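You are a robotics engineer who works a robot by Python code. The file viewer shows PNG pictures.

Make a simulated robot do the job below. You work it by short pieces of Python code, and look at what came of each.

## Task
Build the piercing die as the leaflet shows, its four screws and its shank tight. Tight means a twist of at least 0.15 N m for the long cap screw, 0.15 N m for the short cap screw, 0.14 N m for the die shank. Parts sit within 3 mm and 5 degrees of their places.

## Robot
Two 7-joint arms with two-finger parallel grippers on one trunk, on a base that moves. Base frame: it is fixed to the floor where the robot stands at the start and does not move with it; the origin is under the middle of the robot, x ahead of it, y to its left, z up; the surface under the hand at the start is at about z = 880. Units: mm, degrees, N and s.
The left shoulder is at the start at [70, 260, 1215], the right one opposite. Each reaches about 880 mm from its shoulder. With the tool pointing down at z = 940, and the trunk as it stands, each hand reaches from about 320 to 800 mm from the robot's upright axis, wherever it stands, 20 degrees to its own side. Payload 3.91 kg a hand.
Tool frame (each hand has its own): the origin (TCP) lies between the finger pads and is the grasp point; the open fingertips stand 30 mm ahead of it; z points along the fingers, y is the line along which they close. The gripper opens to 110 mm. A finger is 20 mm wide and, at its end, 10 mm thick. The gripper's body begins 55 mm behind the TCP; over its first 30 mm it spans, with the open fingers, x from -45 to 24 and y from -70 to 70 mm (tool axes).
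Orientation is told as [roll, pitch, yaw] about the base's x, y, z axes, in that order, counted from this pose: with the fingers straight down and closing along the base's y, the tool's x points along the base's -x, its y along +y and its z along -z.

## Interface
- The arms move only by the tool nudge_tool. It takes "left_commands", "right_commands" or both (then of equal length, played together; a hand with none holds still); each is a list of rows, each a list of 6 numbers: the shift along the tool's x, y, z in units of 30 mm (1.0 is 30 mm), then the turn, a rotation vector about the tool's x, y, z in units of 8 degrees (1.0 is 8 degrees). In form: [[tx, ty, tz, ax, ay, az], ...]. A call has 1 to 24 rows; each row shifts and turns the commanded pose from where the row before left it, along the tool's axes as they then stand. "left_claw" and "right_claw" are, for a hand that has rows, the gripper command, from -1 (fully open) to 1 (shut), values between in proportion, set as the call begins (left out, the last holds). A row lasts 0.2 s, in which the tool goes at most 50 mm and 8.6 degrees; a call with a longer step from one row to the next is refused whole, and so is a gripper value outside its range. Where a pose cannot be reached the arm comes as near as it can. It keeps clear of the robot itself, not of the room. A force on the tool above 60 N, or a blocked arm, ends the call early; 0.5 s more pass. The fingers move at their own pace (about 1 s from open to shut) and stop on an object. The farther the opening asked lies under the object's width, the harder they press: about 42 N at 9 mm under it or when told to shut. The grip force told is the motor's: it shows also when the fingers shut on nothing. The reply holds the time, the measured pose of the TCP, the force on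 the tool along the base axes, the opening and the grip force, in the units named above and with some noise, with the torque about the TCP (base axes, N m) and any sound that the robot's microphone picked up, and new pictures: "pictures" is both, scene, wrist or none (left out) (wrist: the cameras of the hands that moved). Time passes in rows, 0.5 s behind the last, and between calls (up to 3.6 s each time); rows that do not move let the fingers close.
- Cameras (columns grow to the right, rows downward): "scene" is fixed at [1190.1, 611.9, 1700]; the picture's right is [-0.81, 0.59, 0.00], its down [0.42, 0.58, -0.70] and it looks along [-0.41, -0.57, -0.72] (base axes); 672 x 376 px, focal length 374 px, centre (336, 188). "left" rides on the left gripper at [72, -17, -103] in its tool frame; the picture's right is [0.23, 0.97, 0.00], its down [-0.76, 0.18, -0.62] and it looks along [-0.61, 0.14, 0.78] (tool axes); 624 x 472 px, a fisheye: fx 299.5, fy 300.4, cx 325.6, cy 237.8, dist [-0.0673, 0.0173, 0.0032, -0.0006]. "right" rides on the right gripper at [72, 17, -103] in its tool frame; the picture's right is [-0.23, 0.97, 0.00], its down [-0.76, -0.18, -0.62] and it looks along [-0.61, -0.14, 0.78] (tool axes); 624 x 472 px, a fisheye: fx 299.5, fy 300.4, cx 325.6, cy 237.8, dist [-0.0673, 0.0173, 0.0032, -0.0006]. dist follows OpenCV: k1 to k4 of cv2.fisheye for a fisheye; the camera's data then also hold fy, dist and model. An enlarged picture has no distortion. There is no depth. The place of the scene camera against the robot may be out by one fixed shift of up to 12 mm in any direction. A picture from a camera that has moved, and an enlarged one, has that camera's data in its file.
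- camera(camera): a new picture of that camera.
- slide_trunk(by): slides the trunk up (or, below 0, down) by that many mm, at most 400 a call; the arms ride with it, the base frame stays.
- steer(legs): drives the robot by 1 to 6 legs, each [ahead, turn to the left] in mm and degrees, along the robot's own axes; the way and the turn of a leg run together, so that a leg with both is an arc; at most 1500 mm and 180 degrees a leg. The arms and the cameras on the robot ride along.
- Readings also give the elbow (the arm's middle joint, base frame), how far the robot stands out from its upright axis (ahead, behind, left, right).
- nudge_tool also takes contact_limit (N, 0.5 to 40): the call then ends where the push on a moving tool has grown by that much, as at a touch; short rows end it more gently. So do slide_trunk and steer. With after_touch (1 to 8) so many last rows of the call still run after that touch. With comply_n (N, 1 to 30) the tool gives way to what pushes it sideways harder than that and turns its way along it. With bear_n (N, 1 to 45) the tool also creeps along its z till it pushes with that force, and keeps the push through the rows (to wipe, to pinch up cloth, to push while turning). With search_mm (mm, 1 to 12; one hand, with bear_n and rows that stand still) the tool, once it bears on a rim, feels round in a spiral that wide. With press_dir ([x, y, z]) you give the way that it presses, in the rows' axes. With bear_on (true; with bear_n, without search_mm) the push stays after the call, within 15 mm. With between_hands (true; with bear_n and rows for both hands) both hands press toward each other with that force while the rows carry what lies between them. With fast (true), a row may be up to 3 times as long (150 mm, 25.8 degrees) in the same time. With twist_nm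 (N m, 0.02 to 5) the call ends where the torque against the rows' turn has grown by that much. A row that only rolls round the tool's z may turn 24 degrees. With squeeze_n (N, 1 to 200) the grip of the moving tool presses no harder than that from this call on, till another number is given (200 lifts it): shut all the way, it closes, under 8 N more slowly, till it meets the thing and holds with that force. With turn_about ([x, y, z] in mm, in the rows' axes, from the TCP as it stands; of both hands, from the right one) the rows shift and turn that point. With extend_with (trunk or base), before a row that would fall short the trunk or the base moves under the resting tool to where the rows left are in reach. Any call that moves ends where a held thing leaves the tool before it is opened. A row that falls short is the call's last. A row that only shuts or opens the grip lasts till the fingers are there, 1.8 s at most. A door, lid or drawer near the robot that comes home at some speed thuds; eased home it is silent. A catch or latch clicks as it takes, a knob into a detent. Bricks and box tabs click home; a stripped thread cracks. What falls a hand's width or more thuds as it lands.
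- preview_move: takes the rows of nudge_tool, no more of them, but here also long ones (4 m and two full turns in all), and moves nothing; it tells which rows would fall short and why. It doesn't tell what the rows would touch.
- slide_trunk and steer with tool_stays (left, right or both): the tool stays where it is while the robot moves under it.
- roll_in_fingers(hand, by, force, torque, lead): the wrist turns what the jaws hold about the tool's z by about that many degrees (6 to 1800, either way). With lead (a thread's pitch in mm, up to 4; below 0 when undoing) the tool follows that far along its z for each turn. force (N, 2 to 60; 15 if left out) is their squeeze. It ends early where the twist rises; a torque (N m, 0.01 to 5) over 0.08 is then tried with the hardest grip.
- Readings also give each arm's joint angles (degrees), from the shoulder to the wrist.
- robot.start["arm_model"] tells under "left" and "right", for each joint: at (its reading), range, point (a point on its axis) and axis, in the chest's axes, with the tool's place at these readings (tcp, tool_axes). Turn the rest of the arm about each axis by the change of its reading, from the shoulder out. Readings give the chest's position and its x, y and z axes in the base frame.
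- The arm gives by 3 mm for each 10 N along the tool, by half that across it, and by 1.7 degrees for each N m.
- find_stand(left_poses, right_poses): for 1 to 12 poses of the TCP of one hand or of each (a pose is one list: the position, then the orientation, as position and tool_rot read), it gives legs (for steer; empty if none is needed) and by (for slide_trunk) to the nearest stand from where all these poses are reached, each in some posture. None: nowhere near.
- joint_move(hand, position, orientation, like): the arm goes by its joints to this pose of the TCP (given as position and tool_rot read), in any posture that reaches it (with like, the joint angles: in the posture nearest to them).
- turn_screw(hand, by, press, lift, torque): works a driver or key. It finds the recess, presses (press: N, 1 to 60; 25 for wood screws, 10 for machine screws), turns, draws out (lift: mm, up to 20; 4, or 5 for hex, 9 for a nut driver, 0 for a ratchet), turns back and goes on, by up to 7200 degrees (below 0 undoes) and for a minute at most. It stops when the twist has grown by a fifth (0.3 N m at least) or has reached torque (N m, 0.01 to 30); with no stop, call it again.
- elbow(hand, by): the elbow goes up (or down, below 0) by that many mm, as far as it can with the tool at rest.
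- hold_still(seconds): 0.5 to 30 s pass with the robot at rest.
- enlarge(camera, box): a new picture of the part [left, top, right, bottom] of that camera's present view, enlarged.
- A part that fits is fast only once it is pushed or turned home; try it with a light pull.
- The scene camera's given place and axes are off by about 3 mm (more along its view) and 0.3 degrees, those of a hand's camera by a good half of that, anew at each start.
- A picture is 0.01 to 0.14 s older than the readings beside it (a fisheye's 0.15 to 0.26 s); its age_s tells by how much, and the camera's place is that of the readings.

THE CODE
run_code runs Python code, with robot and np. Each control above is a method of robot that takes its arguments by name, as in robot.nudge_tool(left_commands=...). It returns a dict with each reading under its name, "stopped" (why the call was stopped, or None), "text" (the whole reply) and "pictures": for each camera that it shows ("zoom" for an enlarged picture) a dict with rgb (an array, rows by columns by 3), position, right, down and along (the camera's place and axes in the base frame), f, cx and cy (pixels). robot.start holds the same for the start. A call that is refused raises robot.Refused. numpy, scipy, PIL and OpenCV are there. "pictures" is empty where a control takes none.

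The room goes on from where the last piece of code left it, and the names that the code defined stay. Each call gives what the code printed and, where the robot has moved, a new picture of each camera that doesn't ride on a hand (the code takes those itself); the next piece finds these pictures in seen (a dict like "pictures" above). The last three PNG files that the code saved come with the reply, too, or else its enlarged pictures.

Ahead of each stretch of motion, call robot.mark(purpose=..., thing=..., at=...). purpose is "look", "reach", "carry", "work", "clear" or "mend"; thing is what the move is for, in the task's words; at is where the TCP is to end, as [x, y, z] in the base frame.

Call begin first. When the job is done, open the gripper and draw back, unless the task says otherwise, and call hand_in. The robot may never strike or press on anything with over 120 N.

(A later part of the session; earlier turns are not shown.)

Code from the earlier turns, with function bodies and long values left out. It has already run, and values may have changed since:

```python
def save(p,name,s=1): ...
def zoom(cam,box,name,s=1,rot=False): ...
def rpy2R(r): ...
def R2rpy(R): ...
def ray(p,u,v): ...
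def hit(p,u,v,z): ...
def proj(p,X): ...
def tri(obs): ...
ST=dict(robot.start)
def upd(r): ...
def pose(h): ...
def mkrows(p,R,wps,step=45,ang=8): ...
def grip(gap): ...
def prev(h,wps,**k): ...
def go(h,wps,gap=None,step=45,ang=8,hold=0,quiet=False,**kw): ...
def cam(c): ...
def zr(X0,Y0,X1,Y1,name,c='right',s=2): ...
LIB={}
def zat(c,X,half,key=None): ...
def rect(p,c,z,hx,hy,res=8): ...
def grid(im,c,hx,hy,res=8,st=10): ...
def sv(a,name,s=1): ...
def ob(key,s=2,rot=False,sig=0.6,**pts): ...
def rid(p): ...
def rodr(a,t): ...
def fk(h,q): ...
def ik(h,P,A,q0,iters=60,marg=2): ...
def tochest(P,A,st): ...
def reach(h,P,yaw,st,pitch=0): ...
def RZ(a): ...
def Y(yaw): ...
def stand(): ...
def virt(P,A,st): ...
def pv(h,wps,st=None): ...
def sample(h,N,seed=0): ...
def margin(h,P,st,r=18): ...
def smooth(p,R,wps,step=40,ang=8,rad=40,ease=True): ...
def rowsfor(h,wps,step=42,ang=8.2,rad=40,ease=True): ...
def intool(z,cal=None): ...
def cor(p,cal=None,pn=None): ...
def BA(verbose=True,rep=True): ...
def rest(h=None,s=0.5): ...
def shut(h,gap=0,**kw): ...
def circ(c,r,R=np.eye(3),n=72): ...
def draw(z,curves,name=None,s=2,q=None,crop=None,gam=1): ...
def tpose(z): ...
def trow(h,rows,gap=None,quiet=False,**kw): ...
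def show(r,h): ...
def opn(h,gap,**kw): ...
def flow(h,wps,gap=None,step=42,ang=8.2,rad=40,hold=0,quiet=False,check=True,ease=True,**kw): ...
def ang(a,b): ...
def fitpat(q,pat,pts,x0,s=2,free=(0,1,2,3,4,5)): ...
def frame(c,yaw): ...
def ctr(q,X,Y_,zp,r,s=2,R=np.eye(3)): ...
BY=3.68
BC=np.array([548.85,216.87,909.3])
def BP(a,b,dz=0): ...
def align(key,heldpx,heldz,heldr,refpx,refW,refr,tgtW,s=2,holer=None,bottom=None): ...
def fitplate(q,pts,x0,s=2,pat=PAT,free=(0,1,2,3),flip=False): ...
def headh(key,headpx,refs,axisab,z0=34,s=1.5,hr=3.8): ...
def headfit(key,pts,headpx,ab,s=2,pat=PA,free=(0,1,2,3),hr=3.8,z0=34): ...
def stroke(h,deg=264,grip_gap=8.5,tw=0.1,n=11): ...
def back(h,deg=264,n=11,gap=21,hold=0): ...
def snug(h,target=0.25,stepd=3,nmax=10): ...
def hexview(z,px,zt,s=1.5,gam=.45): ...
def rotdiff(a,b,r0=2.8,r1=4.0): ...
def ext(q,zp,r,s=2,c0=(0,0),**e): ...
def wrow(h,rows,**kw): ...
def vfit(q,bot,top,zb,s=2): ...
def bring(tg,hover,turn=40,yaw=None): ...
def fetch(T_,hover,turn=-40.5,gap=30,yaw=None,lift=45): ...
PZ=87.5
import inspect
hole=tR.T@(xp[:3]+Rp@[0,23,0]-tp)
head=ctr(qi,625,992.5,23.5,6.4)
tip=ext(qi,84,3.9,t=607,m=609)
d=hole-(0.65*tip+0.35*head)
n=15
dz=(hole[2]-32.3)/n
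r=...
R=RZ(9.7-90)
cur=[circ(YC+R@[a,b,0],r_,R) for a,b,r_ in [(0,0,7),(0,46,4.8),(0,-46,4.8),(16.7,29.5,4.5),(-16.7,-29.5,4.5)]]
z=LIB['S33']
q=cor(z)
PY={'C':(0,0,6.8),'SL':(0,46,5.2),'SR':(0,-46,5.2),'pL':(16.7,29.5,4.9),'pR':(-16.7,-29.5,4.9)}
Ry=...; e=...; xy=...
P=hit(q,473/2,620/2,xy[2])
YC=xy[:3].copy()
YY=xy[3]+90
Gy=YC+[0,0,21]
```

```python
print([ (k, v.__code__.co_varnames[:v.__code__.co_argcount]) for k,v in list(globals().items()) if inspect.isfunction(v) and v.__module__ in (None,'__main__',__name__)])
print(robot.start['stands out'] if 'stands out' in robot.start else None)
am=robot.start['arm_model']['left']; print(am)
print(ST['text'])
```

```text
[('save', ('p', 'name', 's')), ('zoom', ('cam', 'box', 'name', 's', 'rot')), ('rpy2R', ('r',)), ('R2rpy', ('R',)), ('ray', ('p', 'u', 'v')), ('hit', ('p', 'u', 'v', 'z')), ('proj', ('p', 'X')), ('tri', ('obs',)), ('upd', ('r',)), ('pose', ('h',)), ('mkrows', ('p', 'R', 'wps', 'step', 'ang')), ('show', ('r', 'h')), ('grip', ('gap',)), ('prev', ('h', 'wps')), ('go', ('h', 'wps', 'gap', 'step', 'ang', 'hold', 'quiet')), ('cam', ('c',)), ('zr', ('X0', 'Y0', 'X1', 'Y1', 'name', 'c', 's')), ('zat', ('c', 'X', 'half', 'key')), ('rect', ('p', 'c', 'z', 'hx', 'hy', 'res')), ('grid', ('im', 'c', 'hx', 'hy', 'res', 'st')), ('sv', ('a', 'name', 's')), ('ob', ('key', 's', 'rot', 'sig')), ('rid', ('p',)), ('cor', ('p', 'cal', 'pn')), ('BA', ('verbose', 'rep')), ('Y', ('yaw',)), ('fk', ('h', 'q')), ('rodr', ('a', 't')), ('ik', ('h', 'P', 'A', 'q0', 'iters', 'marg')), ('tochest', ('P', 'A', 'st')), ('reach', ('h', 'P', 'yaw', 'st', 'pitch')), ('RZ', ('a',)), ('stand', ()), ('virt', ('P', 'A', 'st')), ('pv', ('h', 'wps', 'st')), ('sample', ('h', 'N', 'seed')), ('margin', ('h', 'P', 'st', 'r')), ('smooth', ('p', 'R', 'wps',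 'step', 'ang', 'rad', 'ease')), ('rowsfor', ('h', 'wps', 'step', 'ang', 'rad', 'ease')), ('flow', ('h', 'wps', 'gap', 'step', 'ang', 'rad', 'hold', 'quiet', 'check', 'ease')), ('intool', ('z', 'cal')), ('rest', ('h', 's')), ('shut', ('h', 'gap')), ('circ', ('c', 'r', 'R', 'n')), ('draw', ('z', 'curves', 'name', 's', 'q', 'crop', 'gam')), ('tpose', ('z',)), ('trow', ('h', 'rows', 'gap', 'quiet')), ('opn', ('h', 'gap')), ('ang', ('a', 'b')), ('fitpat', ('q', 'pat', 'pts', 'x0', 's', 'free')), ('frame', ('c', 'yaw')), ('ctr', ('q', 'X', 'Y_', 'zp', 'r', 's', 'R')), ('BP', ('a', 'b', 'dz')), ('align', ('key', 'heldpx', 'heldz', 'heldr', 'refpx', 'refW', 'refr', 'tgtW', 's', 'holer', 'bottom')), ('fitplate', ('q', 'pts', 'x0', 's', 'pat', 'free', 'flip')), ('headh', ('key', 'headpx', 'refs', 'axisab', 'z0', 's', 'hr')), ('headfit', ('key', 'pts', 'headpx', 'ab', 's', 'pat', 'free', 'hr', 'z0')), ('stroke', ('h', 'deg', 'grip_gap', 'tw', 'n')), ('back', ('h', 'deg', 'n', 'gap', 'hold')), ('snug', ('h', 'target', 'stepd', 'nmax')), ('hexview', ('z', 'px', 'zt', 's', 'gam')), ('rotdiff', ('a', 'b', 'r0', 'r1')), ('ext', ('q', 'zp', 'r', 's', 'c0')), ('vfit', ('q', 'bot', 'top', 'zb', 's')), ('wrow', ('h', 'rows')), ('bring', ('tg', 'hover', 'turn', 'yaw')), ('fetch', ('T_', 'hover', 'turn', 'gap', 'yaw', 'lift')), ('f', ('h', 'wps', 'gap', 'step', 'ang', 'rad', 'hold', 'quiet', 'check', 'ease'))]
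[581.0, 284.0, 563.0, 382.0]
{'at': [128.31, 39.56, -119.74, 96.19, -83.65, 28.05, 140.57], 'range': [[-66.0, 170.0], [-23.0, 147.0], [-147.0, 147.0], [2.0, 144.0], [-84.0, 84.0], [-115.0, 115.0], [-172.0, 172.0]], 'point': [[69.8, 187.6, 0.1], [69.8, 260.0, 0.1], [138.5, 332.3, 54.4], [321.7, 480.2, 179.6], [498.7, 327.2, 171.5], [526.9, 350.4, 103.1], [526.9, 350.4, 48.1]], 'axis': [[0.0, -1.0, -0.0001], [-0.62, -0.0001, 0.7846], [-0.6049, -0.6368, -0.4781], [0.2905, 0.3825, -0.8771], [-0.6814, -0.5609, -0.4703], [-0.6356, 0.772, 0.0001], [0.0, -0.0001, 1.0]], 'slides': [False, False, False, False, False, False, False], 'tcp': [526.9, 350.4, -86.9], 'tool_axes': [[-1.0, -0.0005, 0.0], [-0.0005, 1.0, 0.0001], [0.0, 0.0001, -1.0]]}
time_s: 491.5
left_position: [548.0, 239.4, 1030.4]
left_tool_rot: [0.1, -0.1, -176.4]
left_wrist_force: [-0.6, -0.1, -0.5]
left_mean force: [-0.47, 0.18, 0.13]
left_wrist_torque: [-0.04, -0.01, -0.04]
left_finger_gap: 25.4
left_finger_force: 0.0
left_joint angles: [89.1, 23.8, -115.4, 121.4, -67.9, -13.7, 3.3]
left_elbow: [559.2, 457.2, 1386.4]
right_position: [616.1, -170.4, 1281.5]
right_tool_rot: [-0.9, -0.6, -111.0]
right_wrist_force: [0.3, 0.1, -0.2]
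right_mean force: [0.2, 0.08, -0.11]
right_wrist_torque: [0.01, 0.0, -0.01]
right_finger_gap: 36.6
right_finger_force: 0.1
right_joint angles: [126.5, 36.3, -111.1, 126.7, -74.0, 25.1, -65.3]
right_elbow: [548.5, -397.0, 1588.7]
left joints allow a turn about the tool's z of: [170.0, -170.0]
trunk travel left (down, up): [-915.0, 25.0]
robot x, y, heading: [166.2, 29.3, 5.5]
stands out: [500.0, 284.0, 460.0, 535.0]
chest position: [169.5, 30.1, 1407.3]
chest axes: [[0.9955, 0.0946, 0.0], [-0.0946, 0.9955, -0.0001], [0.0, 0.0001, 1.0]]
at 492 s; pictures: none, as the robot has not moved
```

```python
LF=np.array([[523,-2,880],[546,-431,880],[698,-427,1143],[676,4,1143.]])
uu,vv=np.meshgrid(np.linspace(0,1,45),np.linspace(0,1,30))
LP=(LF[0]*(1-uu[...,None])*(1-vv[...,None])+LF[1]*uu[...,None]*(1-vv[...,None])+LF[2]*uu[...,None]*vv[...,None]+LF[3]*(1-uu[...,None])*vv[...,None]).reshape(-1,3)
from scipy.spatial import cKDTree
LT=cKDTree(LP)
def sim(seq,q0=None,h='left',every=4):
    q=np.array(ST[h+'_joint angles'] if q0 is None else q0,float); out=[]
    P0,y0,h0=seq[0]
    for P1,y1,h1 in seq[1:]:
        worst=(1e9,);err=0
        for t in np.linspace(0,1,20)[1:]:
            P=np.array(P0)*(1-t)+np.array(P1)*t; y=y0*(1-t)+y1*t; hd=h0*(1-t)+h1*t; st=(166,29,hd,192)
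            Pc,Ac=tochest(P,Y(y),st); q,n=ik(h,Pc,Ac,q); err=max(err,n)
            p,R,pts,_=fk(h,q); W=(RZ(hd)@np.vstack([pts,p]).T).T+[166,29,1407]
            S=np.vstack([np.linspace(W[i],W[i+1],12) for i in range(1,7)]); d,_=LT.query(S)
            if d.min()<worst[0]: worst=(round(d.min()),S[d.argmin()].round())
        print(np.round(P1),y1,h1,'err %.1f'%err,'clear',worst,'q',q.round(),'elbow',W[3].round(),'wrist',W[5].round())
        P0,y0,h0=P1,y1,h1
    return q
p,_=pose('left'); yg=YY-180
for M2,hd in [((800,180,1100),-57),((790,150,1100),-62),((790,150,1100),-66)]:
    print('--')
    sim([(p,-176,5.5),(p+[0,0,45],-176,5.5),(M2,yg,5.5),(M2,yg,hd),(Gy+[0,100,130],yg,hd),(Gy+[0,0,50],yg,hd),(Gy,yg,hd)])
```

```text
--
[ 548.  239. 1075.] -176 5.5 err 0.0 clear (245, array([ 548.,  239., 1033.])) q [  95.   24. -113.  125.  -70.   -8.    7.] elbow [ 553.  458. 1424.] wrist [ 548.  239. 1265.]
[ 800  180 1100] -169.97027645626446 5.5 err 0.1 clear (200, array([ 720.,  199., 1141.])) q [  95.   -3. -120.   50.  -69.   23.  -30.] elbow [ 590.  286. 1425.] wrist [ 800.  180. 1290.]
[ 800  180 1100] -169.97027645626446 -57 err 0.1 clear (215, array([ 800.,  180., 1149.])) q [  93.  107. -101.  117.  -83.   -4.  -13.] elbow [ 688.  383. 1397.] wrist [ 800.  180. 1290.]
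[ 890. -126. 1042.] -169.97027645626446 -57 err 0.0 clear (169, array([ 838.,   51., 1137.])) q [  87.   56. -107.   74.  -71.    3.   -4.] elbow [ 799.   77. 1385.] wrist [ 890. -126. 1232.]
[ 890. -226.  962.] -169.97027645626446 -57 err 0.2 clear (184, array([ 807., -137., 1280.])) q [  77.   33. -111.   41.  -63.   13.  -10.] elbow [ 751.  -57. 1323.] wrist [ 890. -226. 1152.]
[ 890. -226.  912.] -169.97027645626446 -57 err 0.2 clear (133, array([ 760., -127., 1251.])) q [  71.   26. -116.   26.  -57.   21.  -13.] elbow [ 720.  -85. 1280.] wrist [ 890. -226. 1102.]
--
[ 548.  239. 1075.] -176 5.5 err 0.0 clear (245, array([ 548.,  239., 1033.])) q [  95.   24. -113.  125.  -70.   -8.    7.] elbow [ 553.  458. 1424.] wrist [ 548.  239. 1265.]
[ 790  150 1100] -169.97027645626446 5.5 err 0.1 clear (176, array([ 739.,  169., 1144.])) q [  95.   -5. -119.   51.  -69.   22.  -27.] elbow [ 589.  271. 1426.] wrist [ 790.  150. 1290.]
[ 790  150 1100] -169.97027645626446 -62 err 0.1 clear (185, array([ 790.,  150., 1149.])) q [  93.  112. -101.  121.  -83.   -5.   -9.] elbow [ 694.  361. 1396.] wrist [ 790.  150. 1290.]
[ 890. -126. 1042.] -169.97027645626446 -62 err 0.0 clear (157, array([ 822.,   63., 1143.])) q [  88.   65. -108.   80.  -69.    3.   -2.] elbow [ 807.   78. 1389.] wrist [ 890. -126. 1232.]
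[ 890. -226.  962.] -169.97027645626446 -62 err 0.2 clear (198, array([ 831., -147., 1276.])) q [  78.   44. -111.   52.  -61.   10.   -5.] elbow [ 775.  -48. 1334.] wrist [ 890. -226. 1152.]
[ 890. -226.  912.] -169.97027645626446 -62 err 0.1 clear (160, array([ 798., -128., 1253.])) q [  72.   39. -112.   42.  -56.   14.   -8.] elbow [ 756.  -68. 1297.] wrist [ 890. -226. 1102.]
--
[ 548.  239. 1075.] -176 5.5 err 0.0 clear (245, array([ 548.,  239., 1033.])) q [  95.   24. -113.  125.  -70.   -8.    7.] elbow [ 553.  458. 1424.] wrist [ 548.  239. 1265.]
[ 790  150 1100] -169.97027645626446 5.5 err 0.1 clear (176, array([ 739.,  169., 1144.])) q [  95.   -5. -119.   51.  -69.   22.  -27.] elbow [ 589.  271. 1426.] wrist [ 790.  150. 1290.]
[ 790  150 1100] -169.97027645626446 -66 err 0.1 clear (185, array([ 790.,  150., 1149.])) q [  92.  119. -100.  121.  -83.   -5.  -12.] elbow [ 683.  355. 1397.] wrist [ 790.  150. 1290.]
[ 890. -126. 1042.] -169.97027645626446 -66 err 0.0 clear (157, array([ 822.,   63., 1143.])) q [  89.   71. -110.   83.  -69.    2.   -1.] elbow [ 811.   78. 1393.] wrist [ 890. -126. 1232.]
[ 890. -226.  962.] -169.97027645626446 -66 err 0.2 clear (201, array([ 887., -227., 1173.])) q [  78.   51. -112.   59.  -59.    9.   -2.] elbow [ 787.  -45. 1342.] wrist [ 890. -226. 1152.]
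[ 890. -226.  912.] -169.97027645626446 -66 err 0.0 clear (172, array([ 819., -140., 1248.])) q [  72.   47. -113.   50.  -53.   12.   -4.] elbow [ 772.  -64. 1307.] wrist [ 890. -226. 1102.]
at 492 s; pictures: none, as the robot has not moved
```

```python
Gy=np.r_[YC[:2],912.]; M2=np.array([790,160,1100.])
robot.mark(purpose='reach',thing='backing plate',at=[float(v) for v in Gy])
p,R=pose('left')
flow('left',[(p+[0,0,48],R,25),(M2,Y(yg))],gap=76,quiet=True)
r=upd(robot.steer(legs=[[0,-64]],tool_stays='left')); print(r['robot x, y, heading'],r['stopped']); show(r,'left'); print(r['left_joint angles'],r['left_elbow'])
```

```text
[171.0, 29.1, -45.1] None
left t 502.0 p [ 792.9  158.6 1099.5] rot [   0.3   -0.1 -170.6] F [1.1 0.6 0.3] T [-0.04  0.02  0.03] gap 76.2 gf 0.0 stopped None
    cut short: leg 1
[105.3, 83.7, -115.8, 116.2, -79.5, -3.1, -3.6] [717.9, 374.3, 1410.3]
at 502 s; pictures: scene
```

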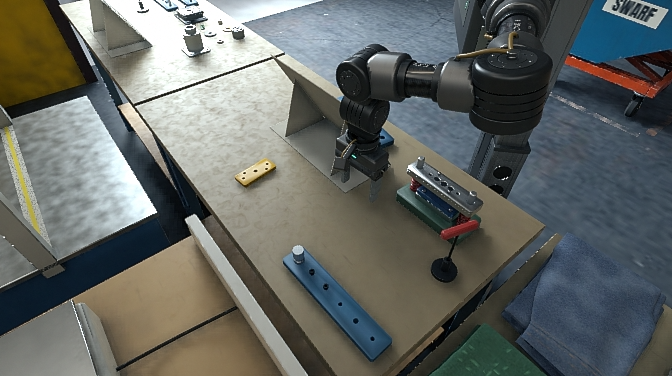

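```python
print(r['text'])
```

```text
time_s: 502.0
left_position: [792.9, 158.6, 1099.5]
left_tool_rot: [0.3, -0.1, -170.6]
left_wrist_force: [1.1, 0.6, 0.3]
left_wrist_torque: [-0.04, 0.02, 0.03]
left_finger_gap: 76.2
left_finger_force: 0.0
left_joint angles: [105.3, 83.7, -115.8, 116.2, -79.5, -3.1, -3.6]
left_elbow: [717.9, 374.3, 1410.3]
right_position: [298.7, -442.3, 1281.9]
right_tool_rot: [-1.1, -0.5, -161.5]
right_wrist_force: [0.0, 0.4, -0.6]
right_wrist_torque: [-0.04, 0.01, 0.01]
right_finger_gap: 36.6
right_finger_force: 0.0
right_joint angles: [126.3, 36.5, -110.4, 126.4, -74.5, 25.5, -65.6]
right_elbow: [75.7, -534.7, 1584.4]
trunk travel left (down, up): [-915.0, 25.0]
robot x, y, heading: [171.0, 29.1, -45.1]
stands out: [500.0, 284.0, 704.0, 537.0]
chest position: [169.3, 29.5, 1404.7]
chest axes: [[0.705, -0.7092, -0.0001], [0.7092, 0.705, 0.0001], [0.0, -0.0001, 1.0]]
cut short: leg 1
at 502 s; pictures: none, as the robot has not moved
```

```python
r=upd(robot.steer(legs=[[0,-14]])); print(r['robot x, y, heading'],r['stopped']); show(r,'left'); print(r['text'][-120:])
flow('left',[(Gy+[0,25,120],Y(yg),60),(Gy+[0,0,42],Y(yg))],hold=2)
z=zat('left',YC,110,'L34')
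R=RZ(YY-90)
draw(z,[circ(YC+R@[a,b,0],r_,R) for a,b,r_ in PY.values()],'a.png',s=2)
```

```text
[168.6, 27.2, -59.4] None
left t 503.8 p [ 805.    -0.8 1100.5] rot [  0.3  -0.1 175.2] F [-1.2 -0.1  0.1] T [ 0.01 -0.02  0.  ] gap 76.2 gf 0.0 stopped None
ition: [168.4, 29.5, 1403.9]
chest axes: [[0.5082, -0.8612, -0.0002], [0.8612, 0.5082, 0.0008], [-0.0006, -0.0005, 1.0]]
left t 506.4 p [ 889.8 -226.   953.2] rot [   0.     0.1 -169.9] F [ 0.18 -0.07 -0.25] T [-0.01 -0.02  0.  ] gap 76.2 gf 0.2 stopped None
    from [ 805.    -0.8 1100.5] [  0.3  -0.1 175.2] err [-0.64  0.29 -0.8 ] q [  78.   38. -116.   49.  -58.   14.   -4.] chest z 1409.2
at 506 s; pictures: scene, a.png
```

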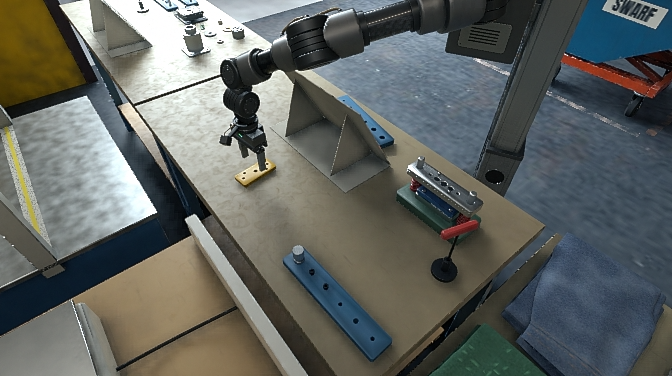

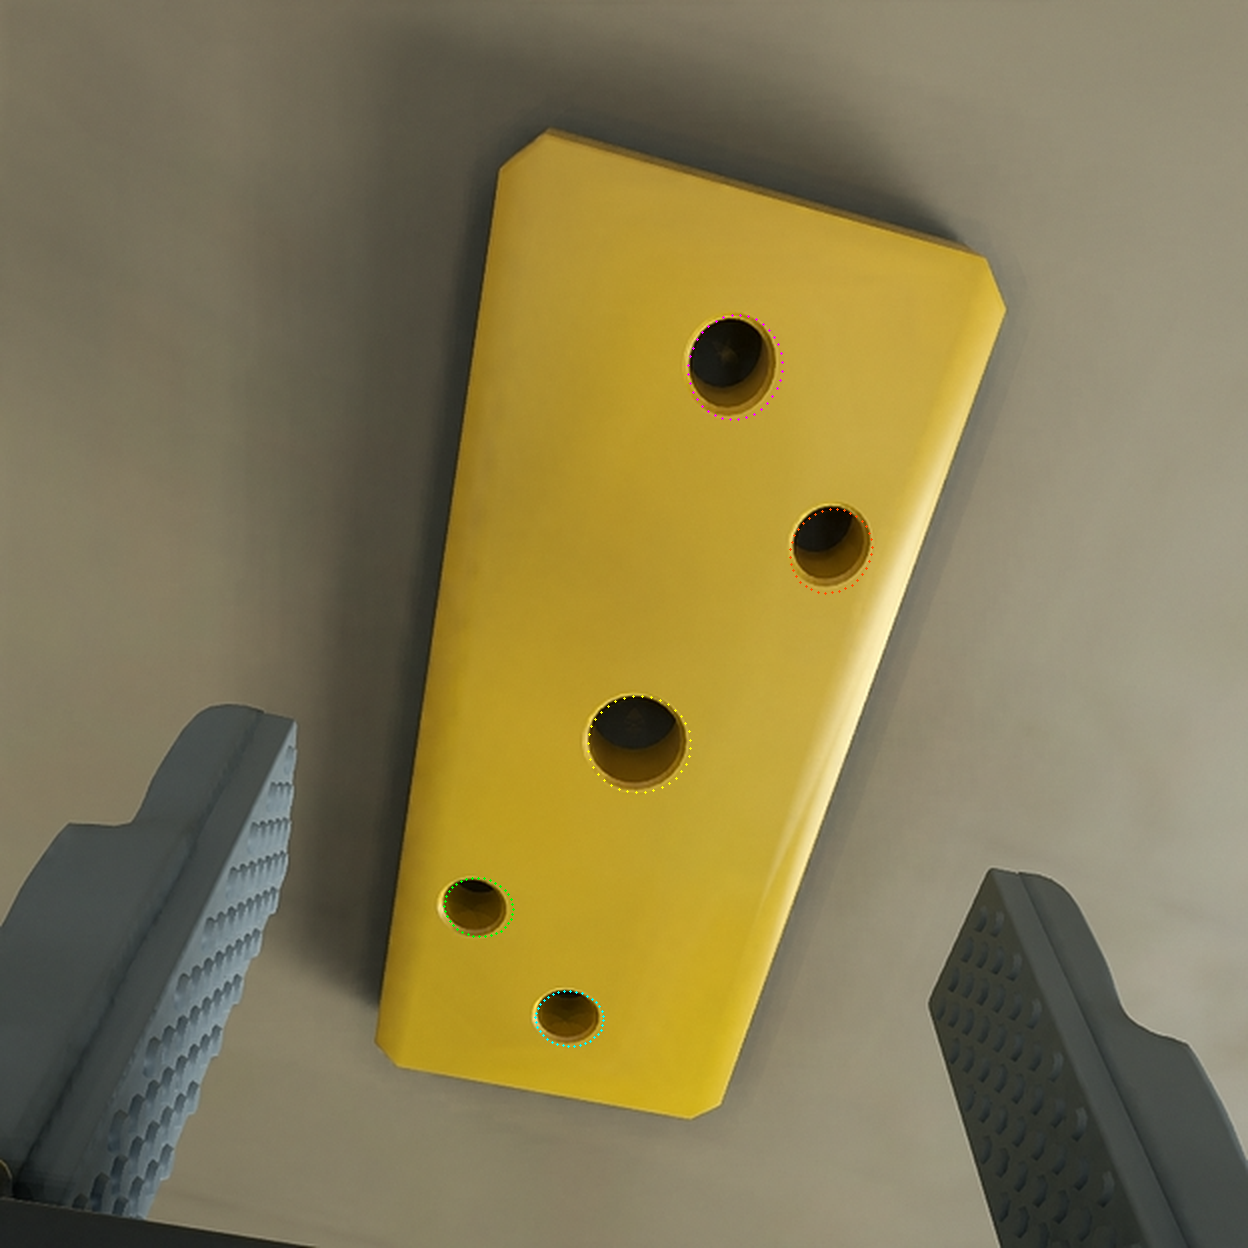

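```python
q=cor(z)
xy,Ry,e=fitplate(q,dict(C=(636,741),SL=(730.5,365),SR=(566.5,1016),pL=(829.5,545),pR=(473,906.5)),[*YC,YY-90],pat=PY)
print(xy,e)
for n,uv,r_ in [('pL',(829.5,545),4.9),('pR',(473,906.5),4.9),('SL',(730.5,365),5.1),('SR',(566.5,1016),5.1)]:
    print(n,Ry.T@(ctr(q,*uv,xy[2],r_)-xy[:3]))
Gy=np.r_[xy[:2],912.6]; yg=xy[3]-90
flow('left',[(Gy,Y(yg))],hold=1,step=25)
r=shut('left')
z=zat('left',xy[:3],140,'L35'); draw(z,[],'a.png',s=2)
```

```text
[ 890.73 -225.6   891.24  -79.98    0.      0.  ] 2.3727336769262592
pL [16.84 29.82  0.  ]
pR [-16.94 -29.79   0.  ]
SL [-0.02 45.76  0.  ]
SR [  0.  -45.8   0. ]
left t 507.3 p [ 893.3 -225.1  913.3] rot [   0.     0.1 -169.9] F [-0.7  0.   0. ] T [-0.01  0.   -0.02] gap 76.2 gf 0.0 stopped None
    from [ 889.8 -226.   953.2] [   0.     0.1 -169.9] err [2.57 0.5  0.7 ] q [  73.   34. -118.   39.  -54.   18.   -6.] chest z 1409.2
left t 508.5 p [ 891.4 -224.4  913.1] rot [   0.    0. -170.] F [-0.05 -0.15 -0.05] T [-0.07  0.01  0.03] gap 56.1 gf 42.0 stopped None
at 509 s; pictures: scene, a.png
```

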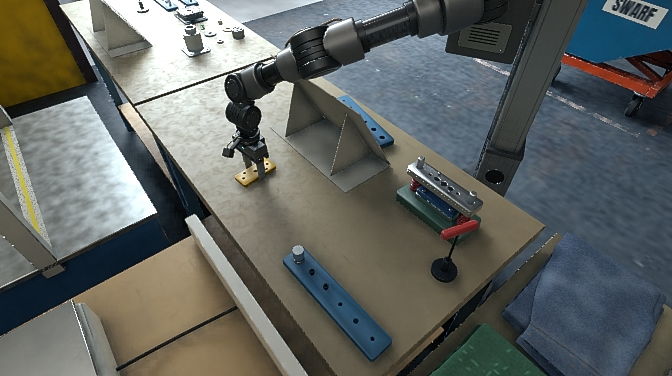

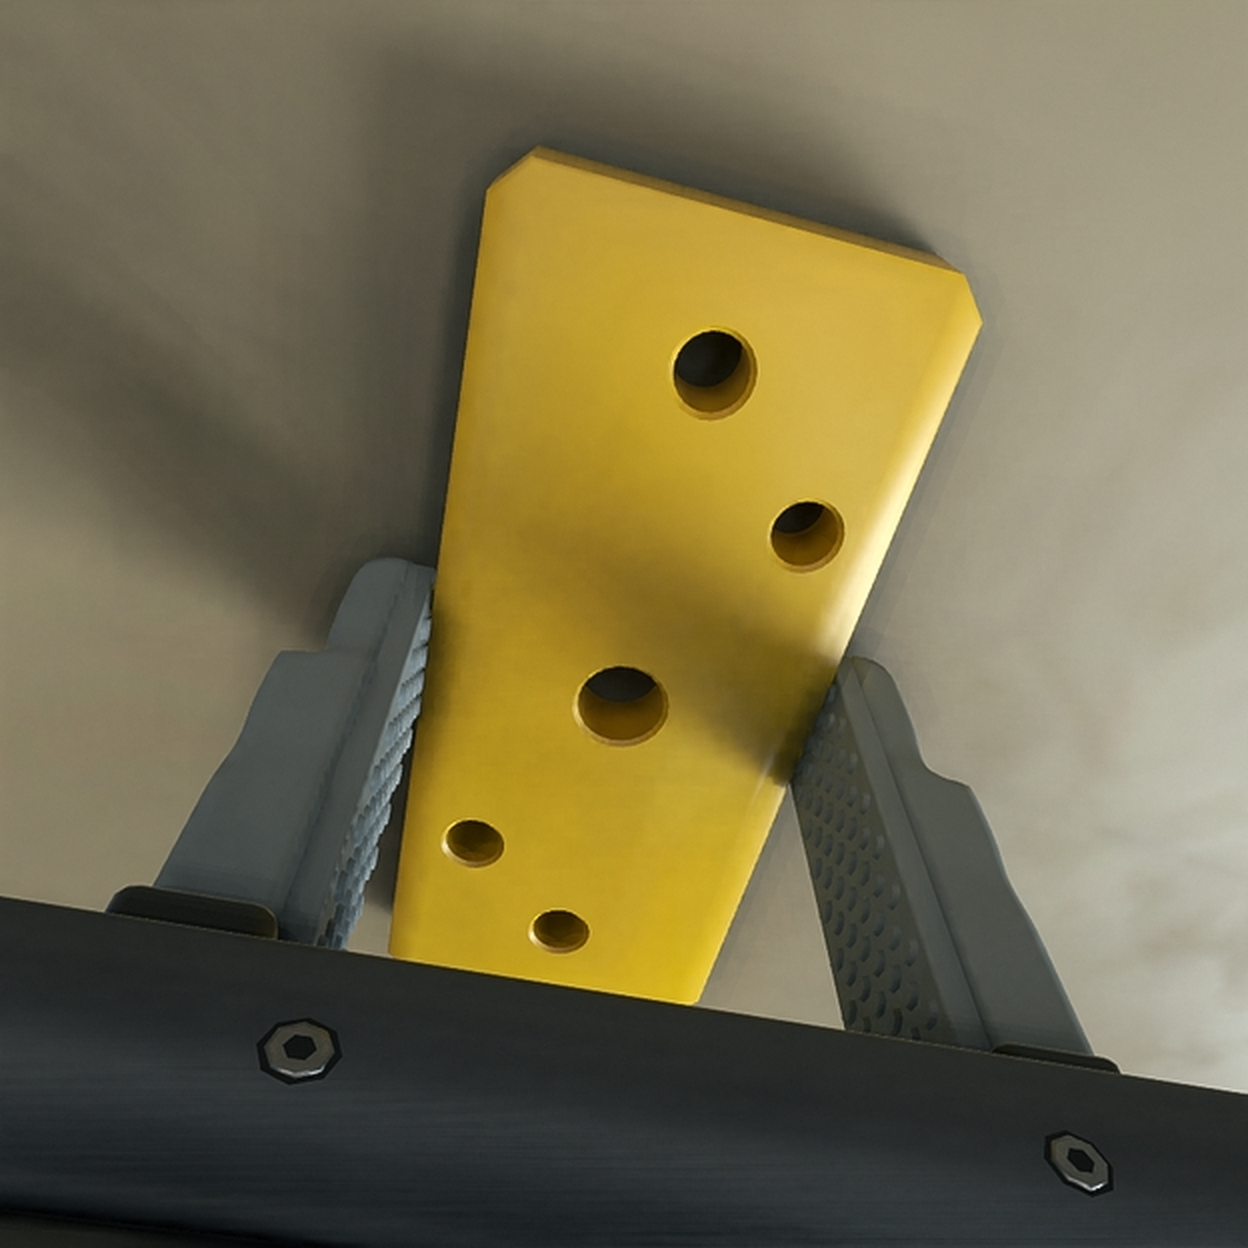

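```python
tg=BP(0,0,PZ); yy=BY-90
robot.mark(purpose='carry',thing='backing plate',at=[float(tg[0]),float(tg[1]),1029.])
G=pose('left')
flow('left',[(G[0]+[0,0,70],G[1],55),(np.array([812,-10,1100.]),Y(-140))],step=36)
r=upd(robot.steer(legs=[[0,18]])); print(r['robot x, y, heading'],r['stopped']); show(r,'left')
r=upd(robot.steer(legs=[[0,5.3-r['robot x, y, heading'][2]]],tool_stays='left')); print(r['robot x, y, heading'],r['stopped']); show(r,'left')
flow('left',[(tg+[0,0,88],Y(yy),25),(tg+[0,0,52],Y(yy))],hold=2,step=34)
z=zat('left',tg+[0,0,30],150,'L36'); draw(z,[],'a.png',s=2,gam=0.8)
```

```text
left t 511.5 p [ 812.2   -8.9 1099.3] rot [  -0.2    0.  -140.2] F [ 0.   0.2 -5.8] T [-0.01  0.    0.01] gap 56.1 gf 42.1 stopped None
    from [ 891.4 -224.4  913.1] [   0.    0. -170.] err [ 0.2  1.1 -0.7] q [  93.   82. -103.  114.  -81.   -4.   40.] chest z 1410.3
[171.4, 27.8, -41.2] None
left t 513.5 p [ 792.5  195.1 1099.5] rot [  -0.2    0.1 -122.1] F [-0.5  0.5 -5.7] T [0.   0.   0.03] gap 56.1 gf 41.9 stopped None
[171.2, 29.8, 5.7] None
left t 520.8 p [ 792.2  197.5 1100.4] rot [  -0.3    0.  -121.5] F [ 0.   0.3 -6.3] T [ 0.02 -0.02 -0.02] gap 56.1 gf 42.1 stopped None
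left t 523.5 p [ 548.7  217.5 1048.5] rot [  0.   -0.1 -86.6] F [-0.18 -0.33 -6.2 ] T [-0.01  0.    0.03] gap 56.1 gf 41.8 stopped None
    from [ 792.2  197.5 1100.4] [  -0.3    0.  -121.5] err [-0.15  0.63 -0.3 ] q [  91.   20. -113.  123.  -70.  -11.   98.] chest z 1403.2
at 523 s; pictures: scene, a.png
```

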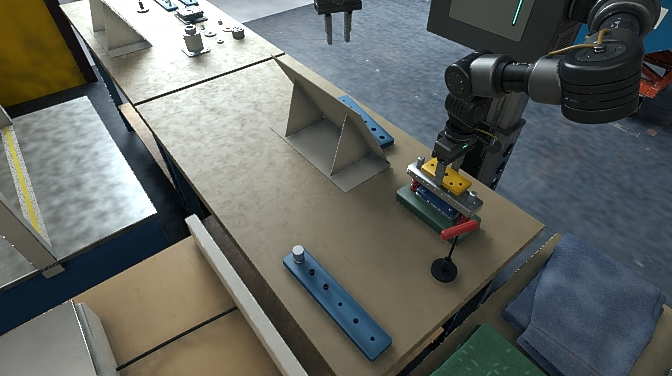

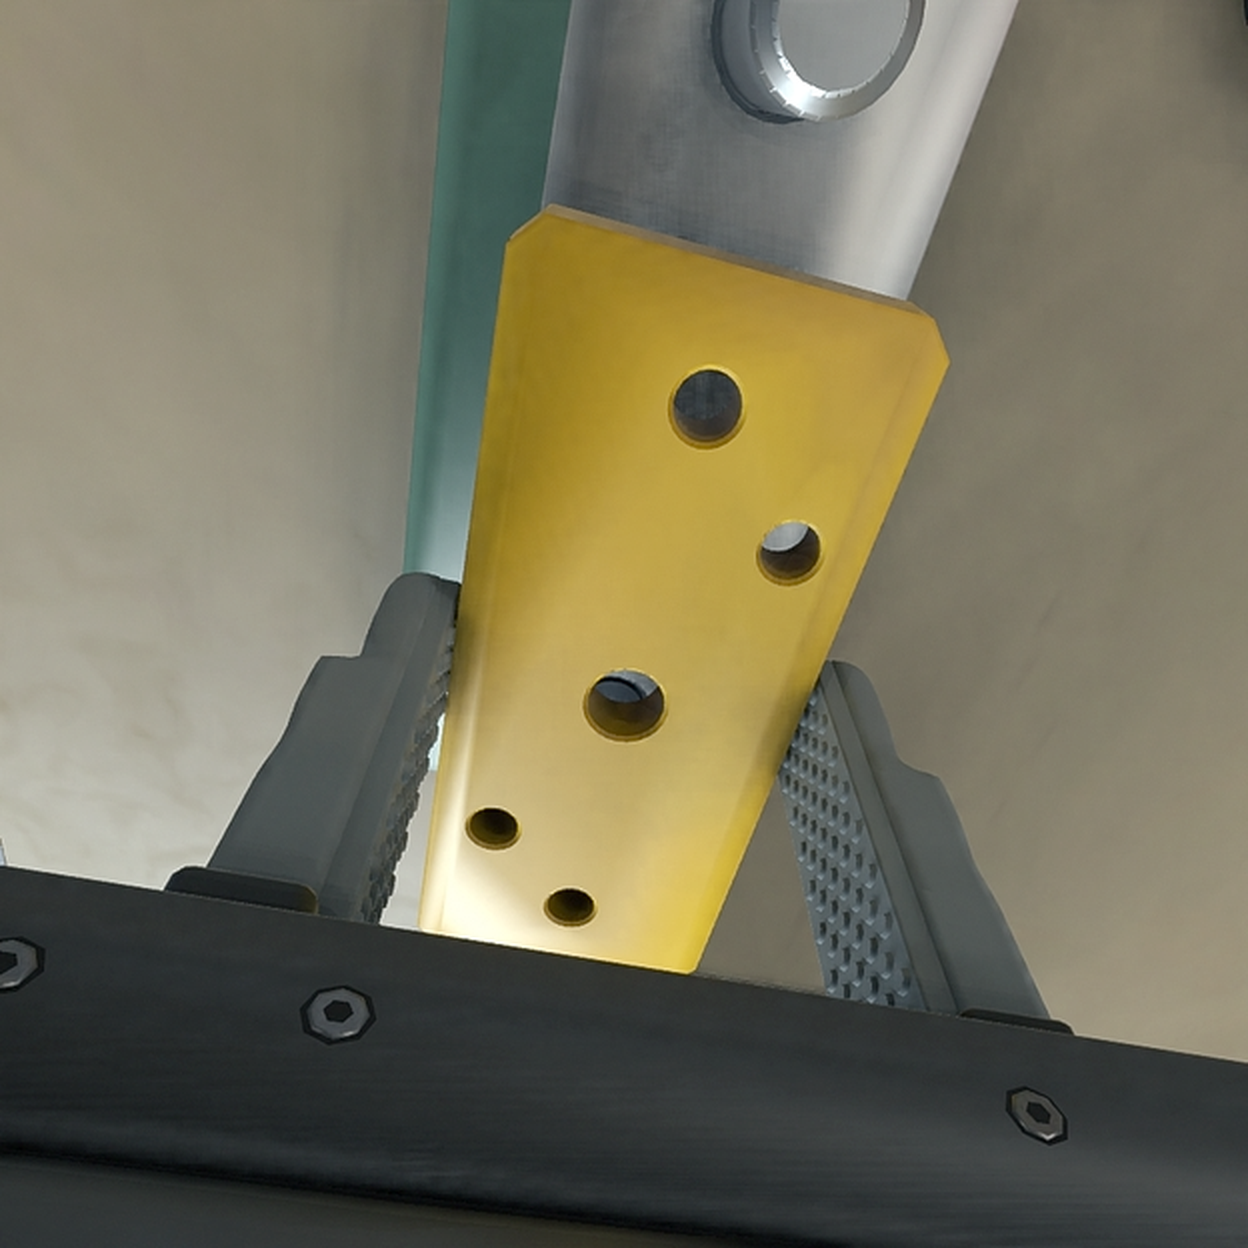

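```python
PY={'C':(0,0,6.8),'SL':(0,46,5.1),'SR':(0,-46,5.1),'pL':(17,30,4.9),'pR':(-17,-30,4.9)}
z=LIB['L36'];q=cor(z);tp,tR=z['tp'],z['tR']
xh,Rh,e=fitplate(q,dict(C=(625.5,705),SL=(707.5,408),SR=(570.5,906.5),pL=(790,553),pR=(493.5,829)),[*(tp-[0,0,22]),BY],pat=PY,free=(0,1,2,3,4,5))
print(xh,e,tR.T@(xh[:3]-tp))
xh,Rh,e=fitplate(q,dict(C=(625.5,705),SL=(707.5,408),SR=(570.5,906.5),pL=(790,553),pR=(493.5,829)),[*(tp-[0,0,22]),BY],pat=PY)
print(xh,e,tR.T@(xh[:3]-tp))
z=zat('left',BP(0,80,PZ+10),100,'L37')
cur=[circ(BP(0,84,119),7),circ(BP(0,84,117),9),circ(BP(0,84,PZ),10.3),np.array([BP(28,40,PZ),BP(28,110,PZ)]),np.array([BP(-28,40,PZ),BP(-28,110,PZ)])]
draw(z,cur,'a.png',s=2,gam=0.8)
z=zat('scene',BP(0,0,PZ+10),22,'S34')
cur=[circ(xh[:3]+Rh@[a,b,0],r_) for a,b,r_ in PY.values()]+[circ(BP(0,84,119),7),circ(BP(0,-84,119),7)]
draw(z,cur,'b.png',s=2,gam=0.8)
```

```text
[ 548.7   216.04 1026.91    3.37   -0.19    0.64] 0.3839878302807165 [-1.42 -0.09 21.59]
[ 548.64  216.15 1027.16    3.44    0.      0.  ] 0.7345507882607762 [-1.31 -0.14 21.34]
at 523 s; pictures: a.png, b.png
```

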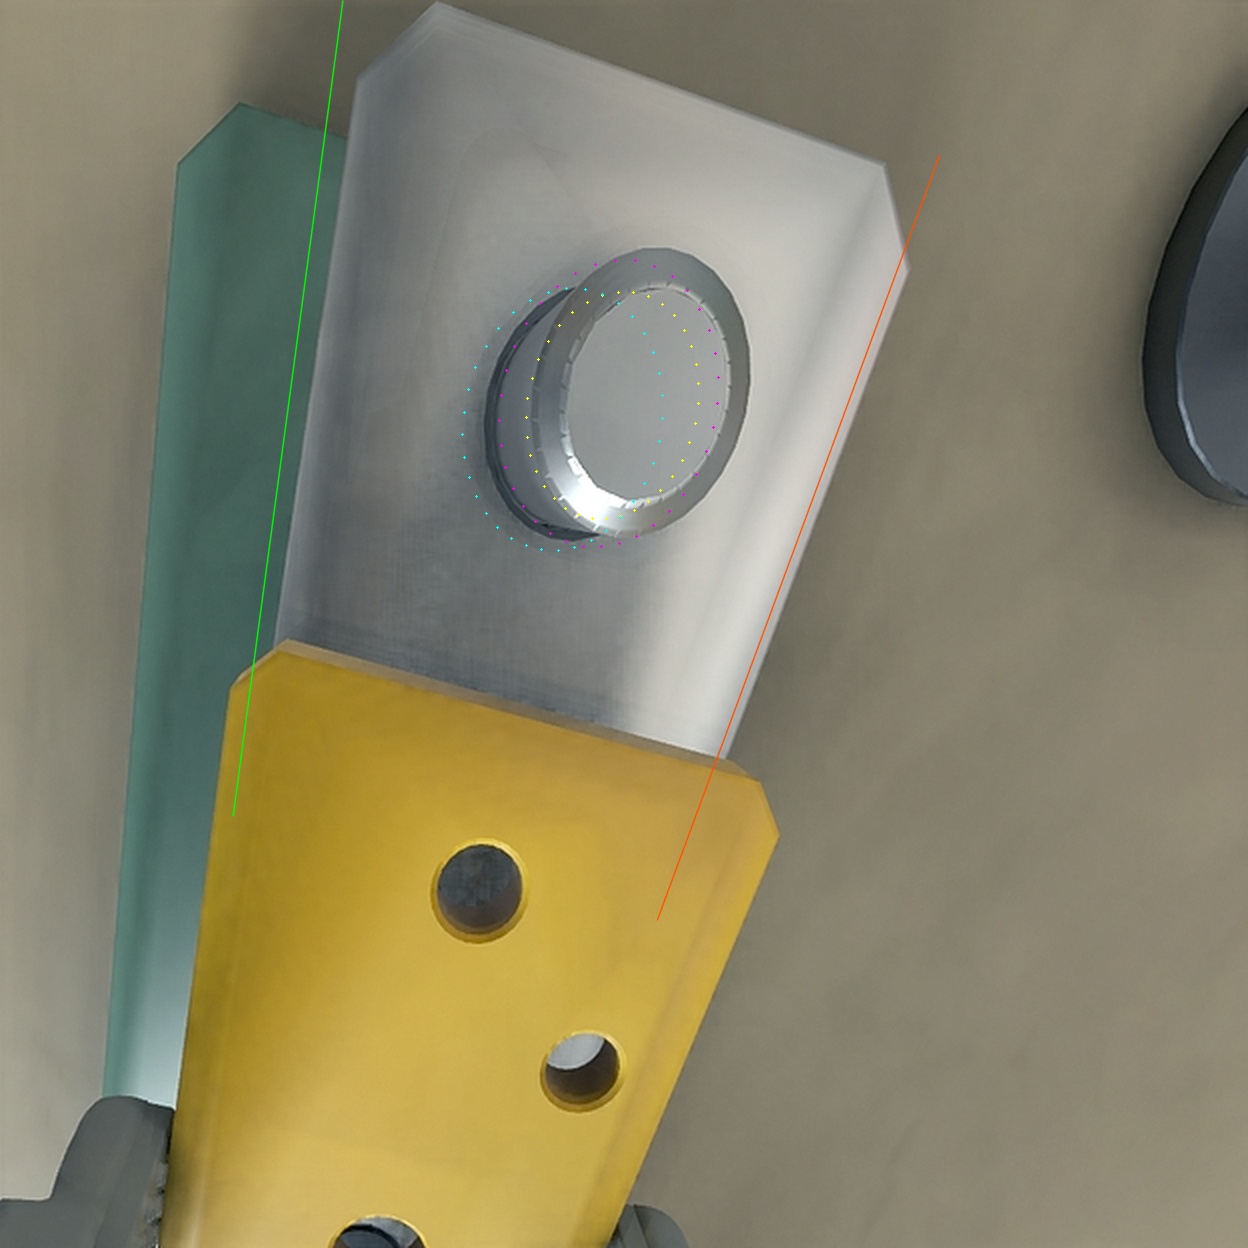

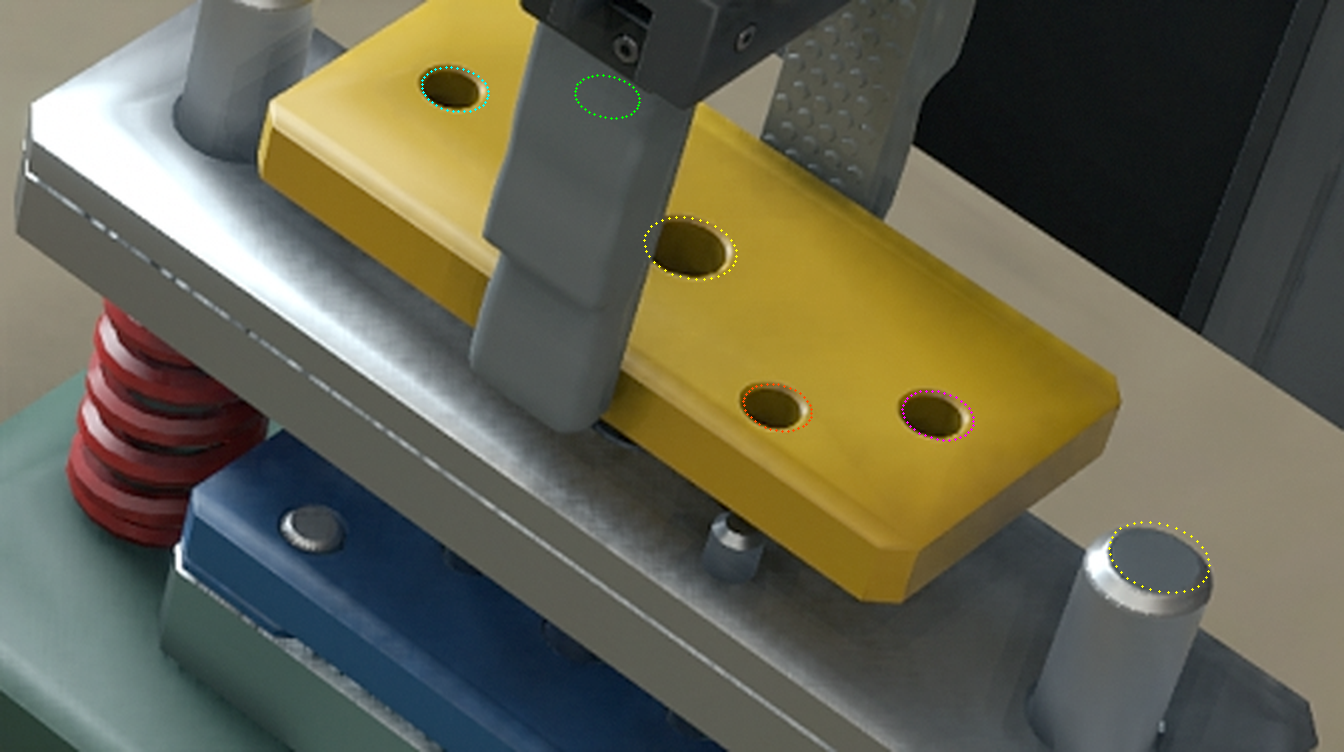

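```python
z=LIB['L37'];q=cor(z)
Rb=RZ(BY); loc=lambda P:Rb.T@(P-BC)
print('held',loc(xh[:3]),xh[3]-BY)
for n,uv,r_ in [('SL',(480,891),5.1),('pL',(582.5,1070.5),4.9)]: print(n,loc(ctr(q,*uv,xh[2],r_)))
for zt in (1028.3,1030.3): print('post',zt,loc(ctr(q,646,393.5,zt,6.5)),loc(ctr(q,640.5,393,zt-2,9)))
for uv in [(358,80),(438,2),(885,163),(910,269),(274,643),(725,756)]: print(uv,loc(hit(q,uv[0]/2,uv[1]/2,997)))
```

```text
held [ -0.25  -0.71 117.86] -0.23569104995987988
SL [  0.01  45.44 117.86]
pL [ 16.83  29.39 117.86]
post 1028.3 [  2.39  85.33 119.  ] [  2.32  85.19 117.  ]
post 1030.3 [  2.06  85.15 121.  ] [  2.  85. 119.]
(358, 80) [-25.72 102.59  87.7 ]
(438, 2) [-19.83 108.57  87.7 ]
(885, 163) [ 23.25 108.38  87.7 ]
(910, 269) [ 29.11 102.5   87.7 ]
(274, 643) [-26.04  58.91  87.7 ]
(725, 756) [28.77 59.65 87.7 ]
at 523 s; pictures: none, as the robot has not moved
```

```python
d=Rb@[1.7,1.4,0]
r=wrow('left',[[d[0],d[1],-3],[0,0,-4],[0,0,-3]]+[[0,0,-2]]*7,contact_limit=6)
rest('left')
z=zat('left',BP(0,45,PZ+10),150,'L38'); draw(z,[],'a.png',s=2,gam=0.8)
z=zat('scene',BP(0,0,PZ+5),22,'S35'); draw(z,[],'b.png',s=2,gam=0.8)
```

```text
left t 525.3 p [ 549.3  218.4 1034.4] rot [  0.   -0.1 -86.6] F [ 1.1  0.4 -5.6] T [ 0.02 -0.03  0.01] gap 56.1 gf 42.3 stopped stopped in row 7 (left hand): the force on the tool changed by as much as was asked; the commanded pose now lies on the row's line, as far along as the tool got
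    stopped in row 7 (left hand): the force on the tool changed by as much as was asked; the commanded pose now lies on the row's line, as far along as the tool got
at 526 s; pictures: scene, a.png, b.png
```

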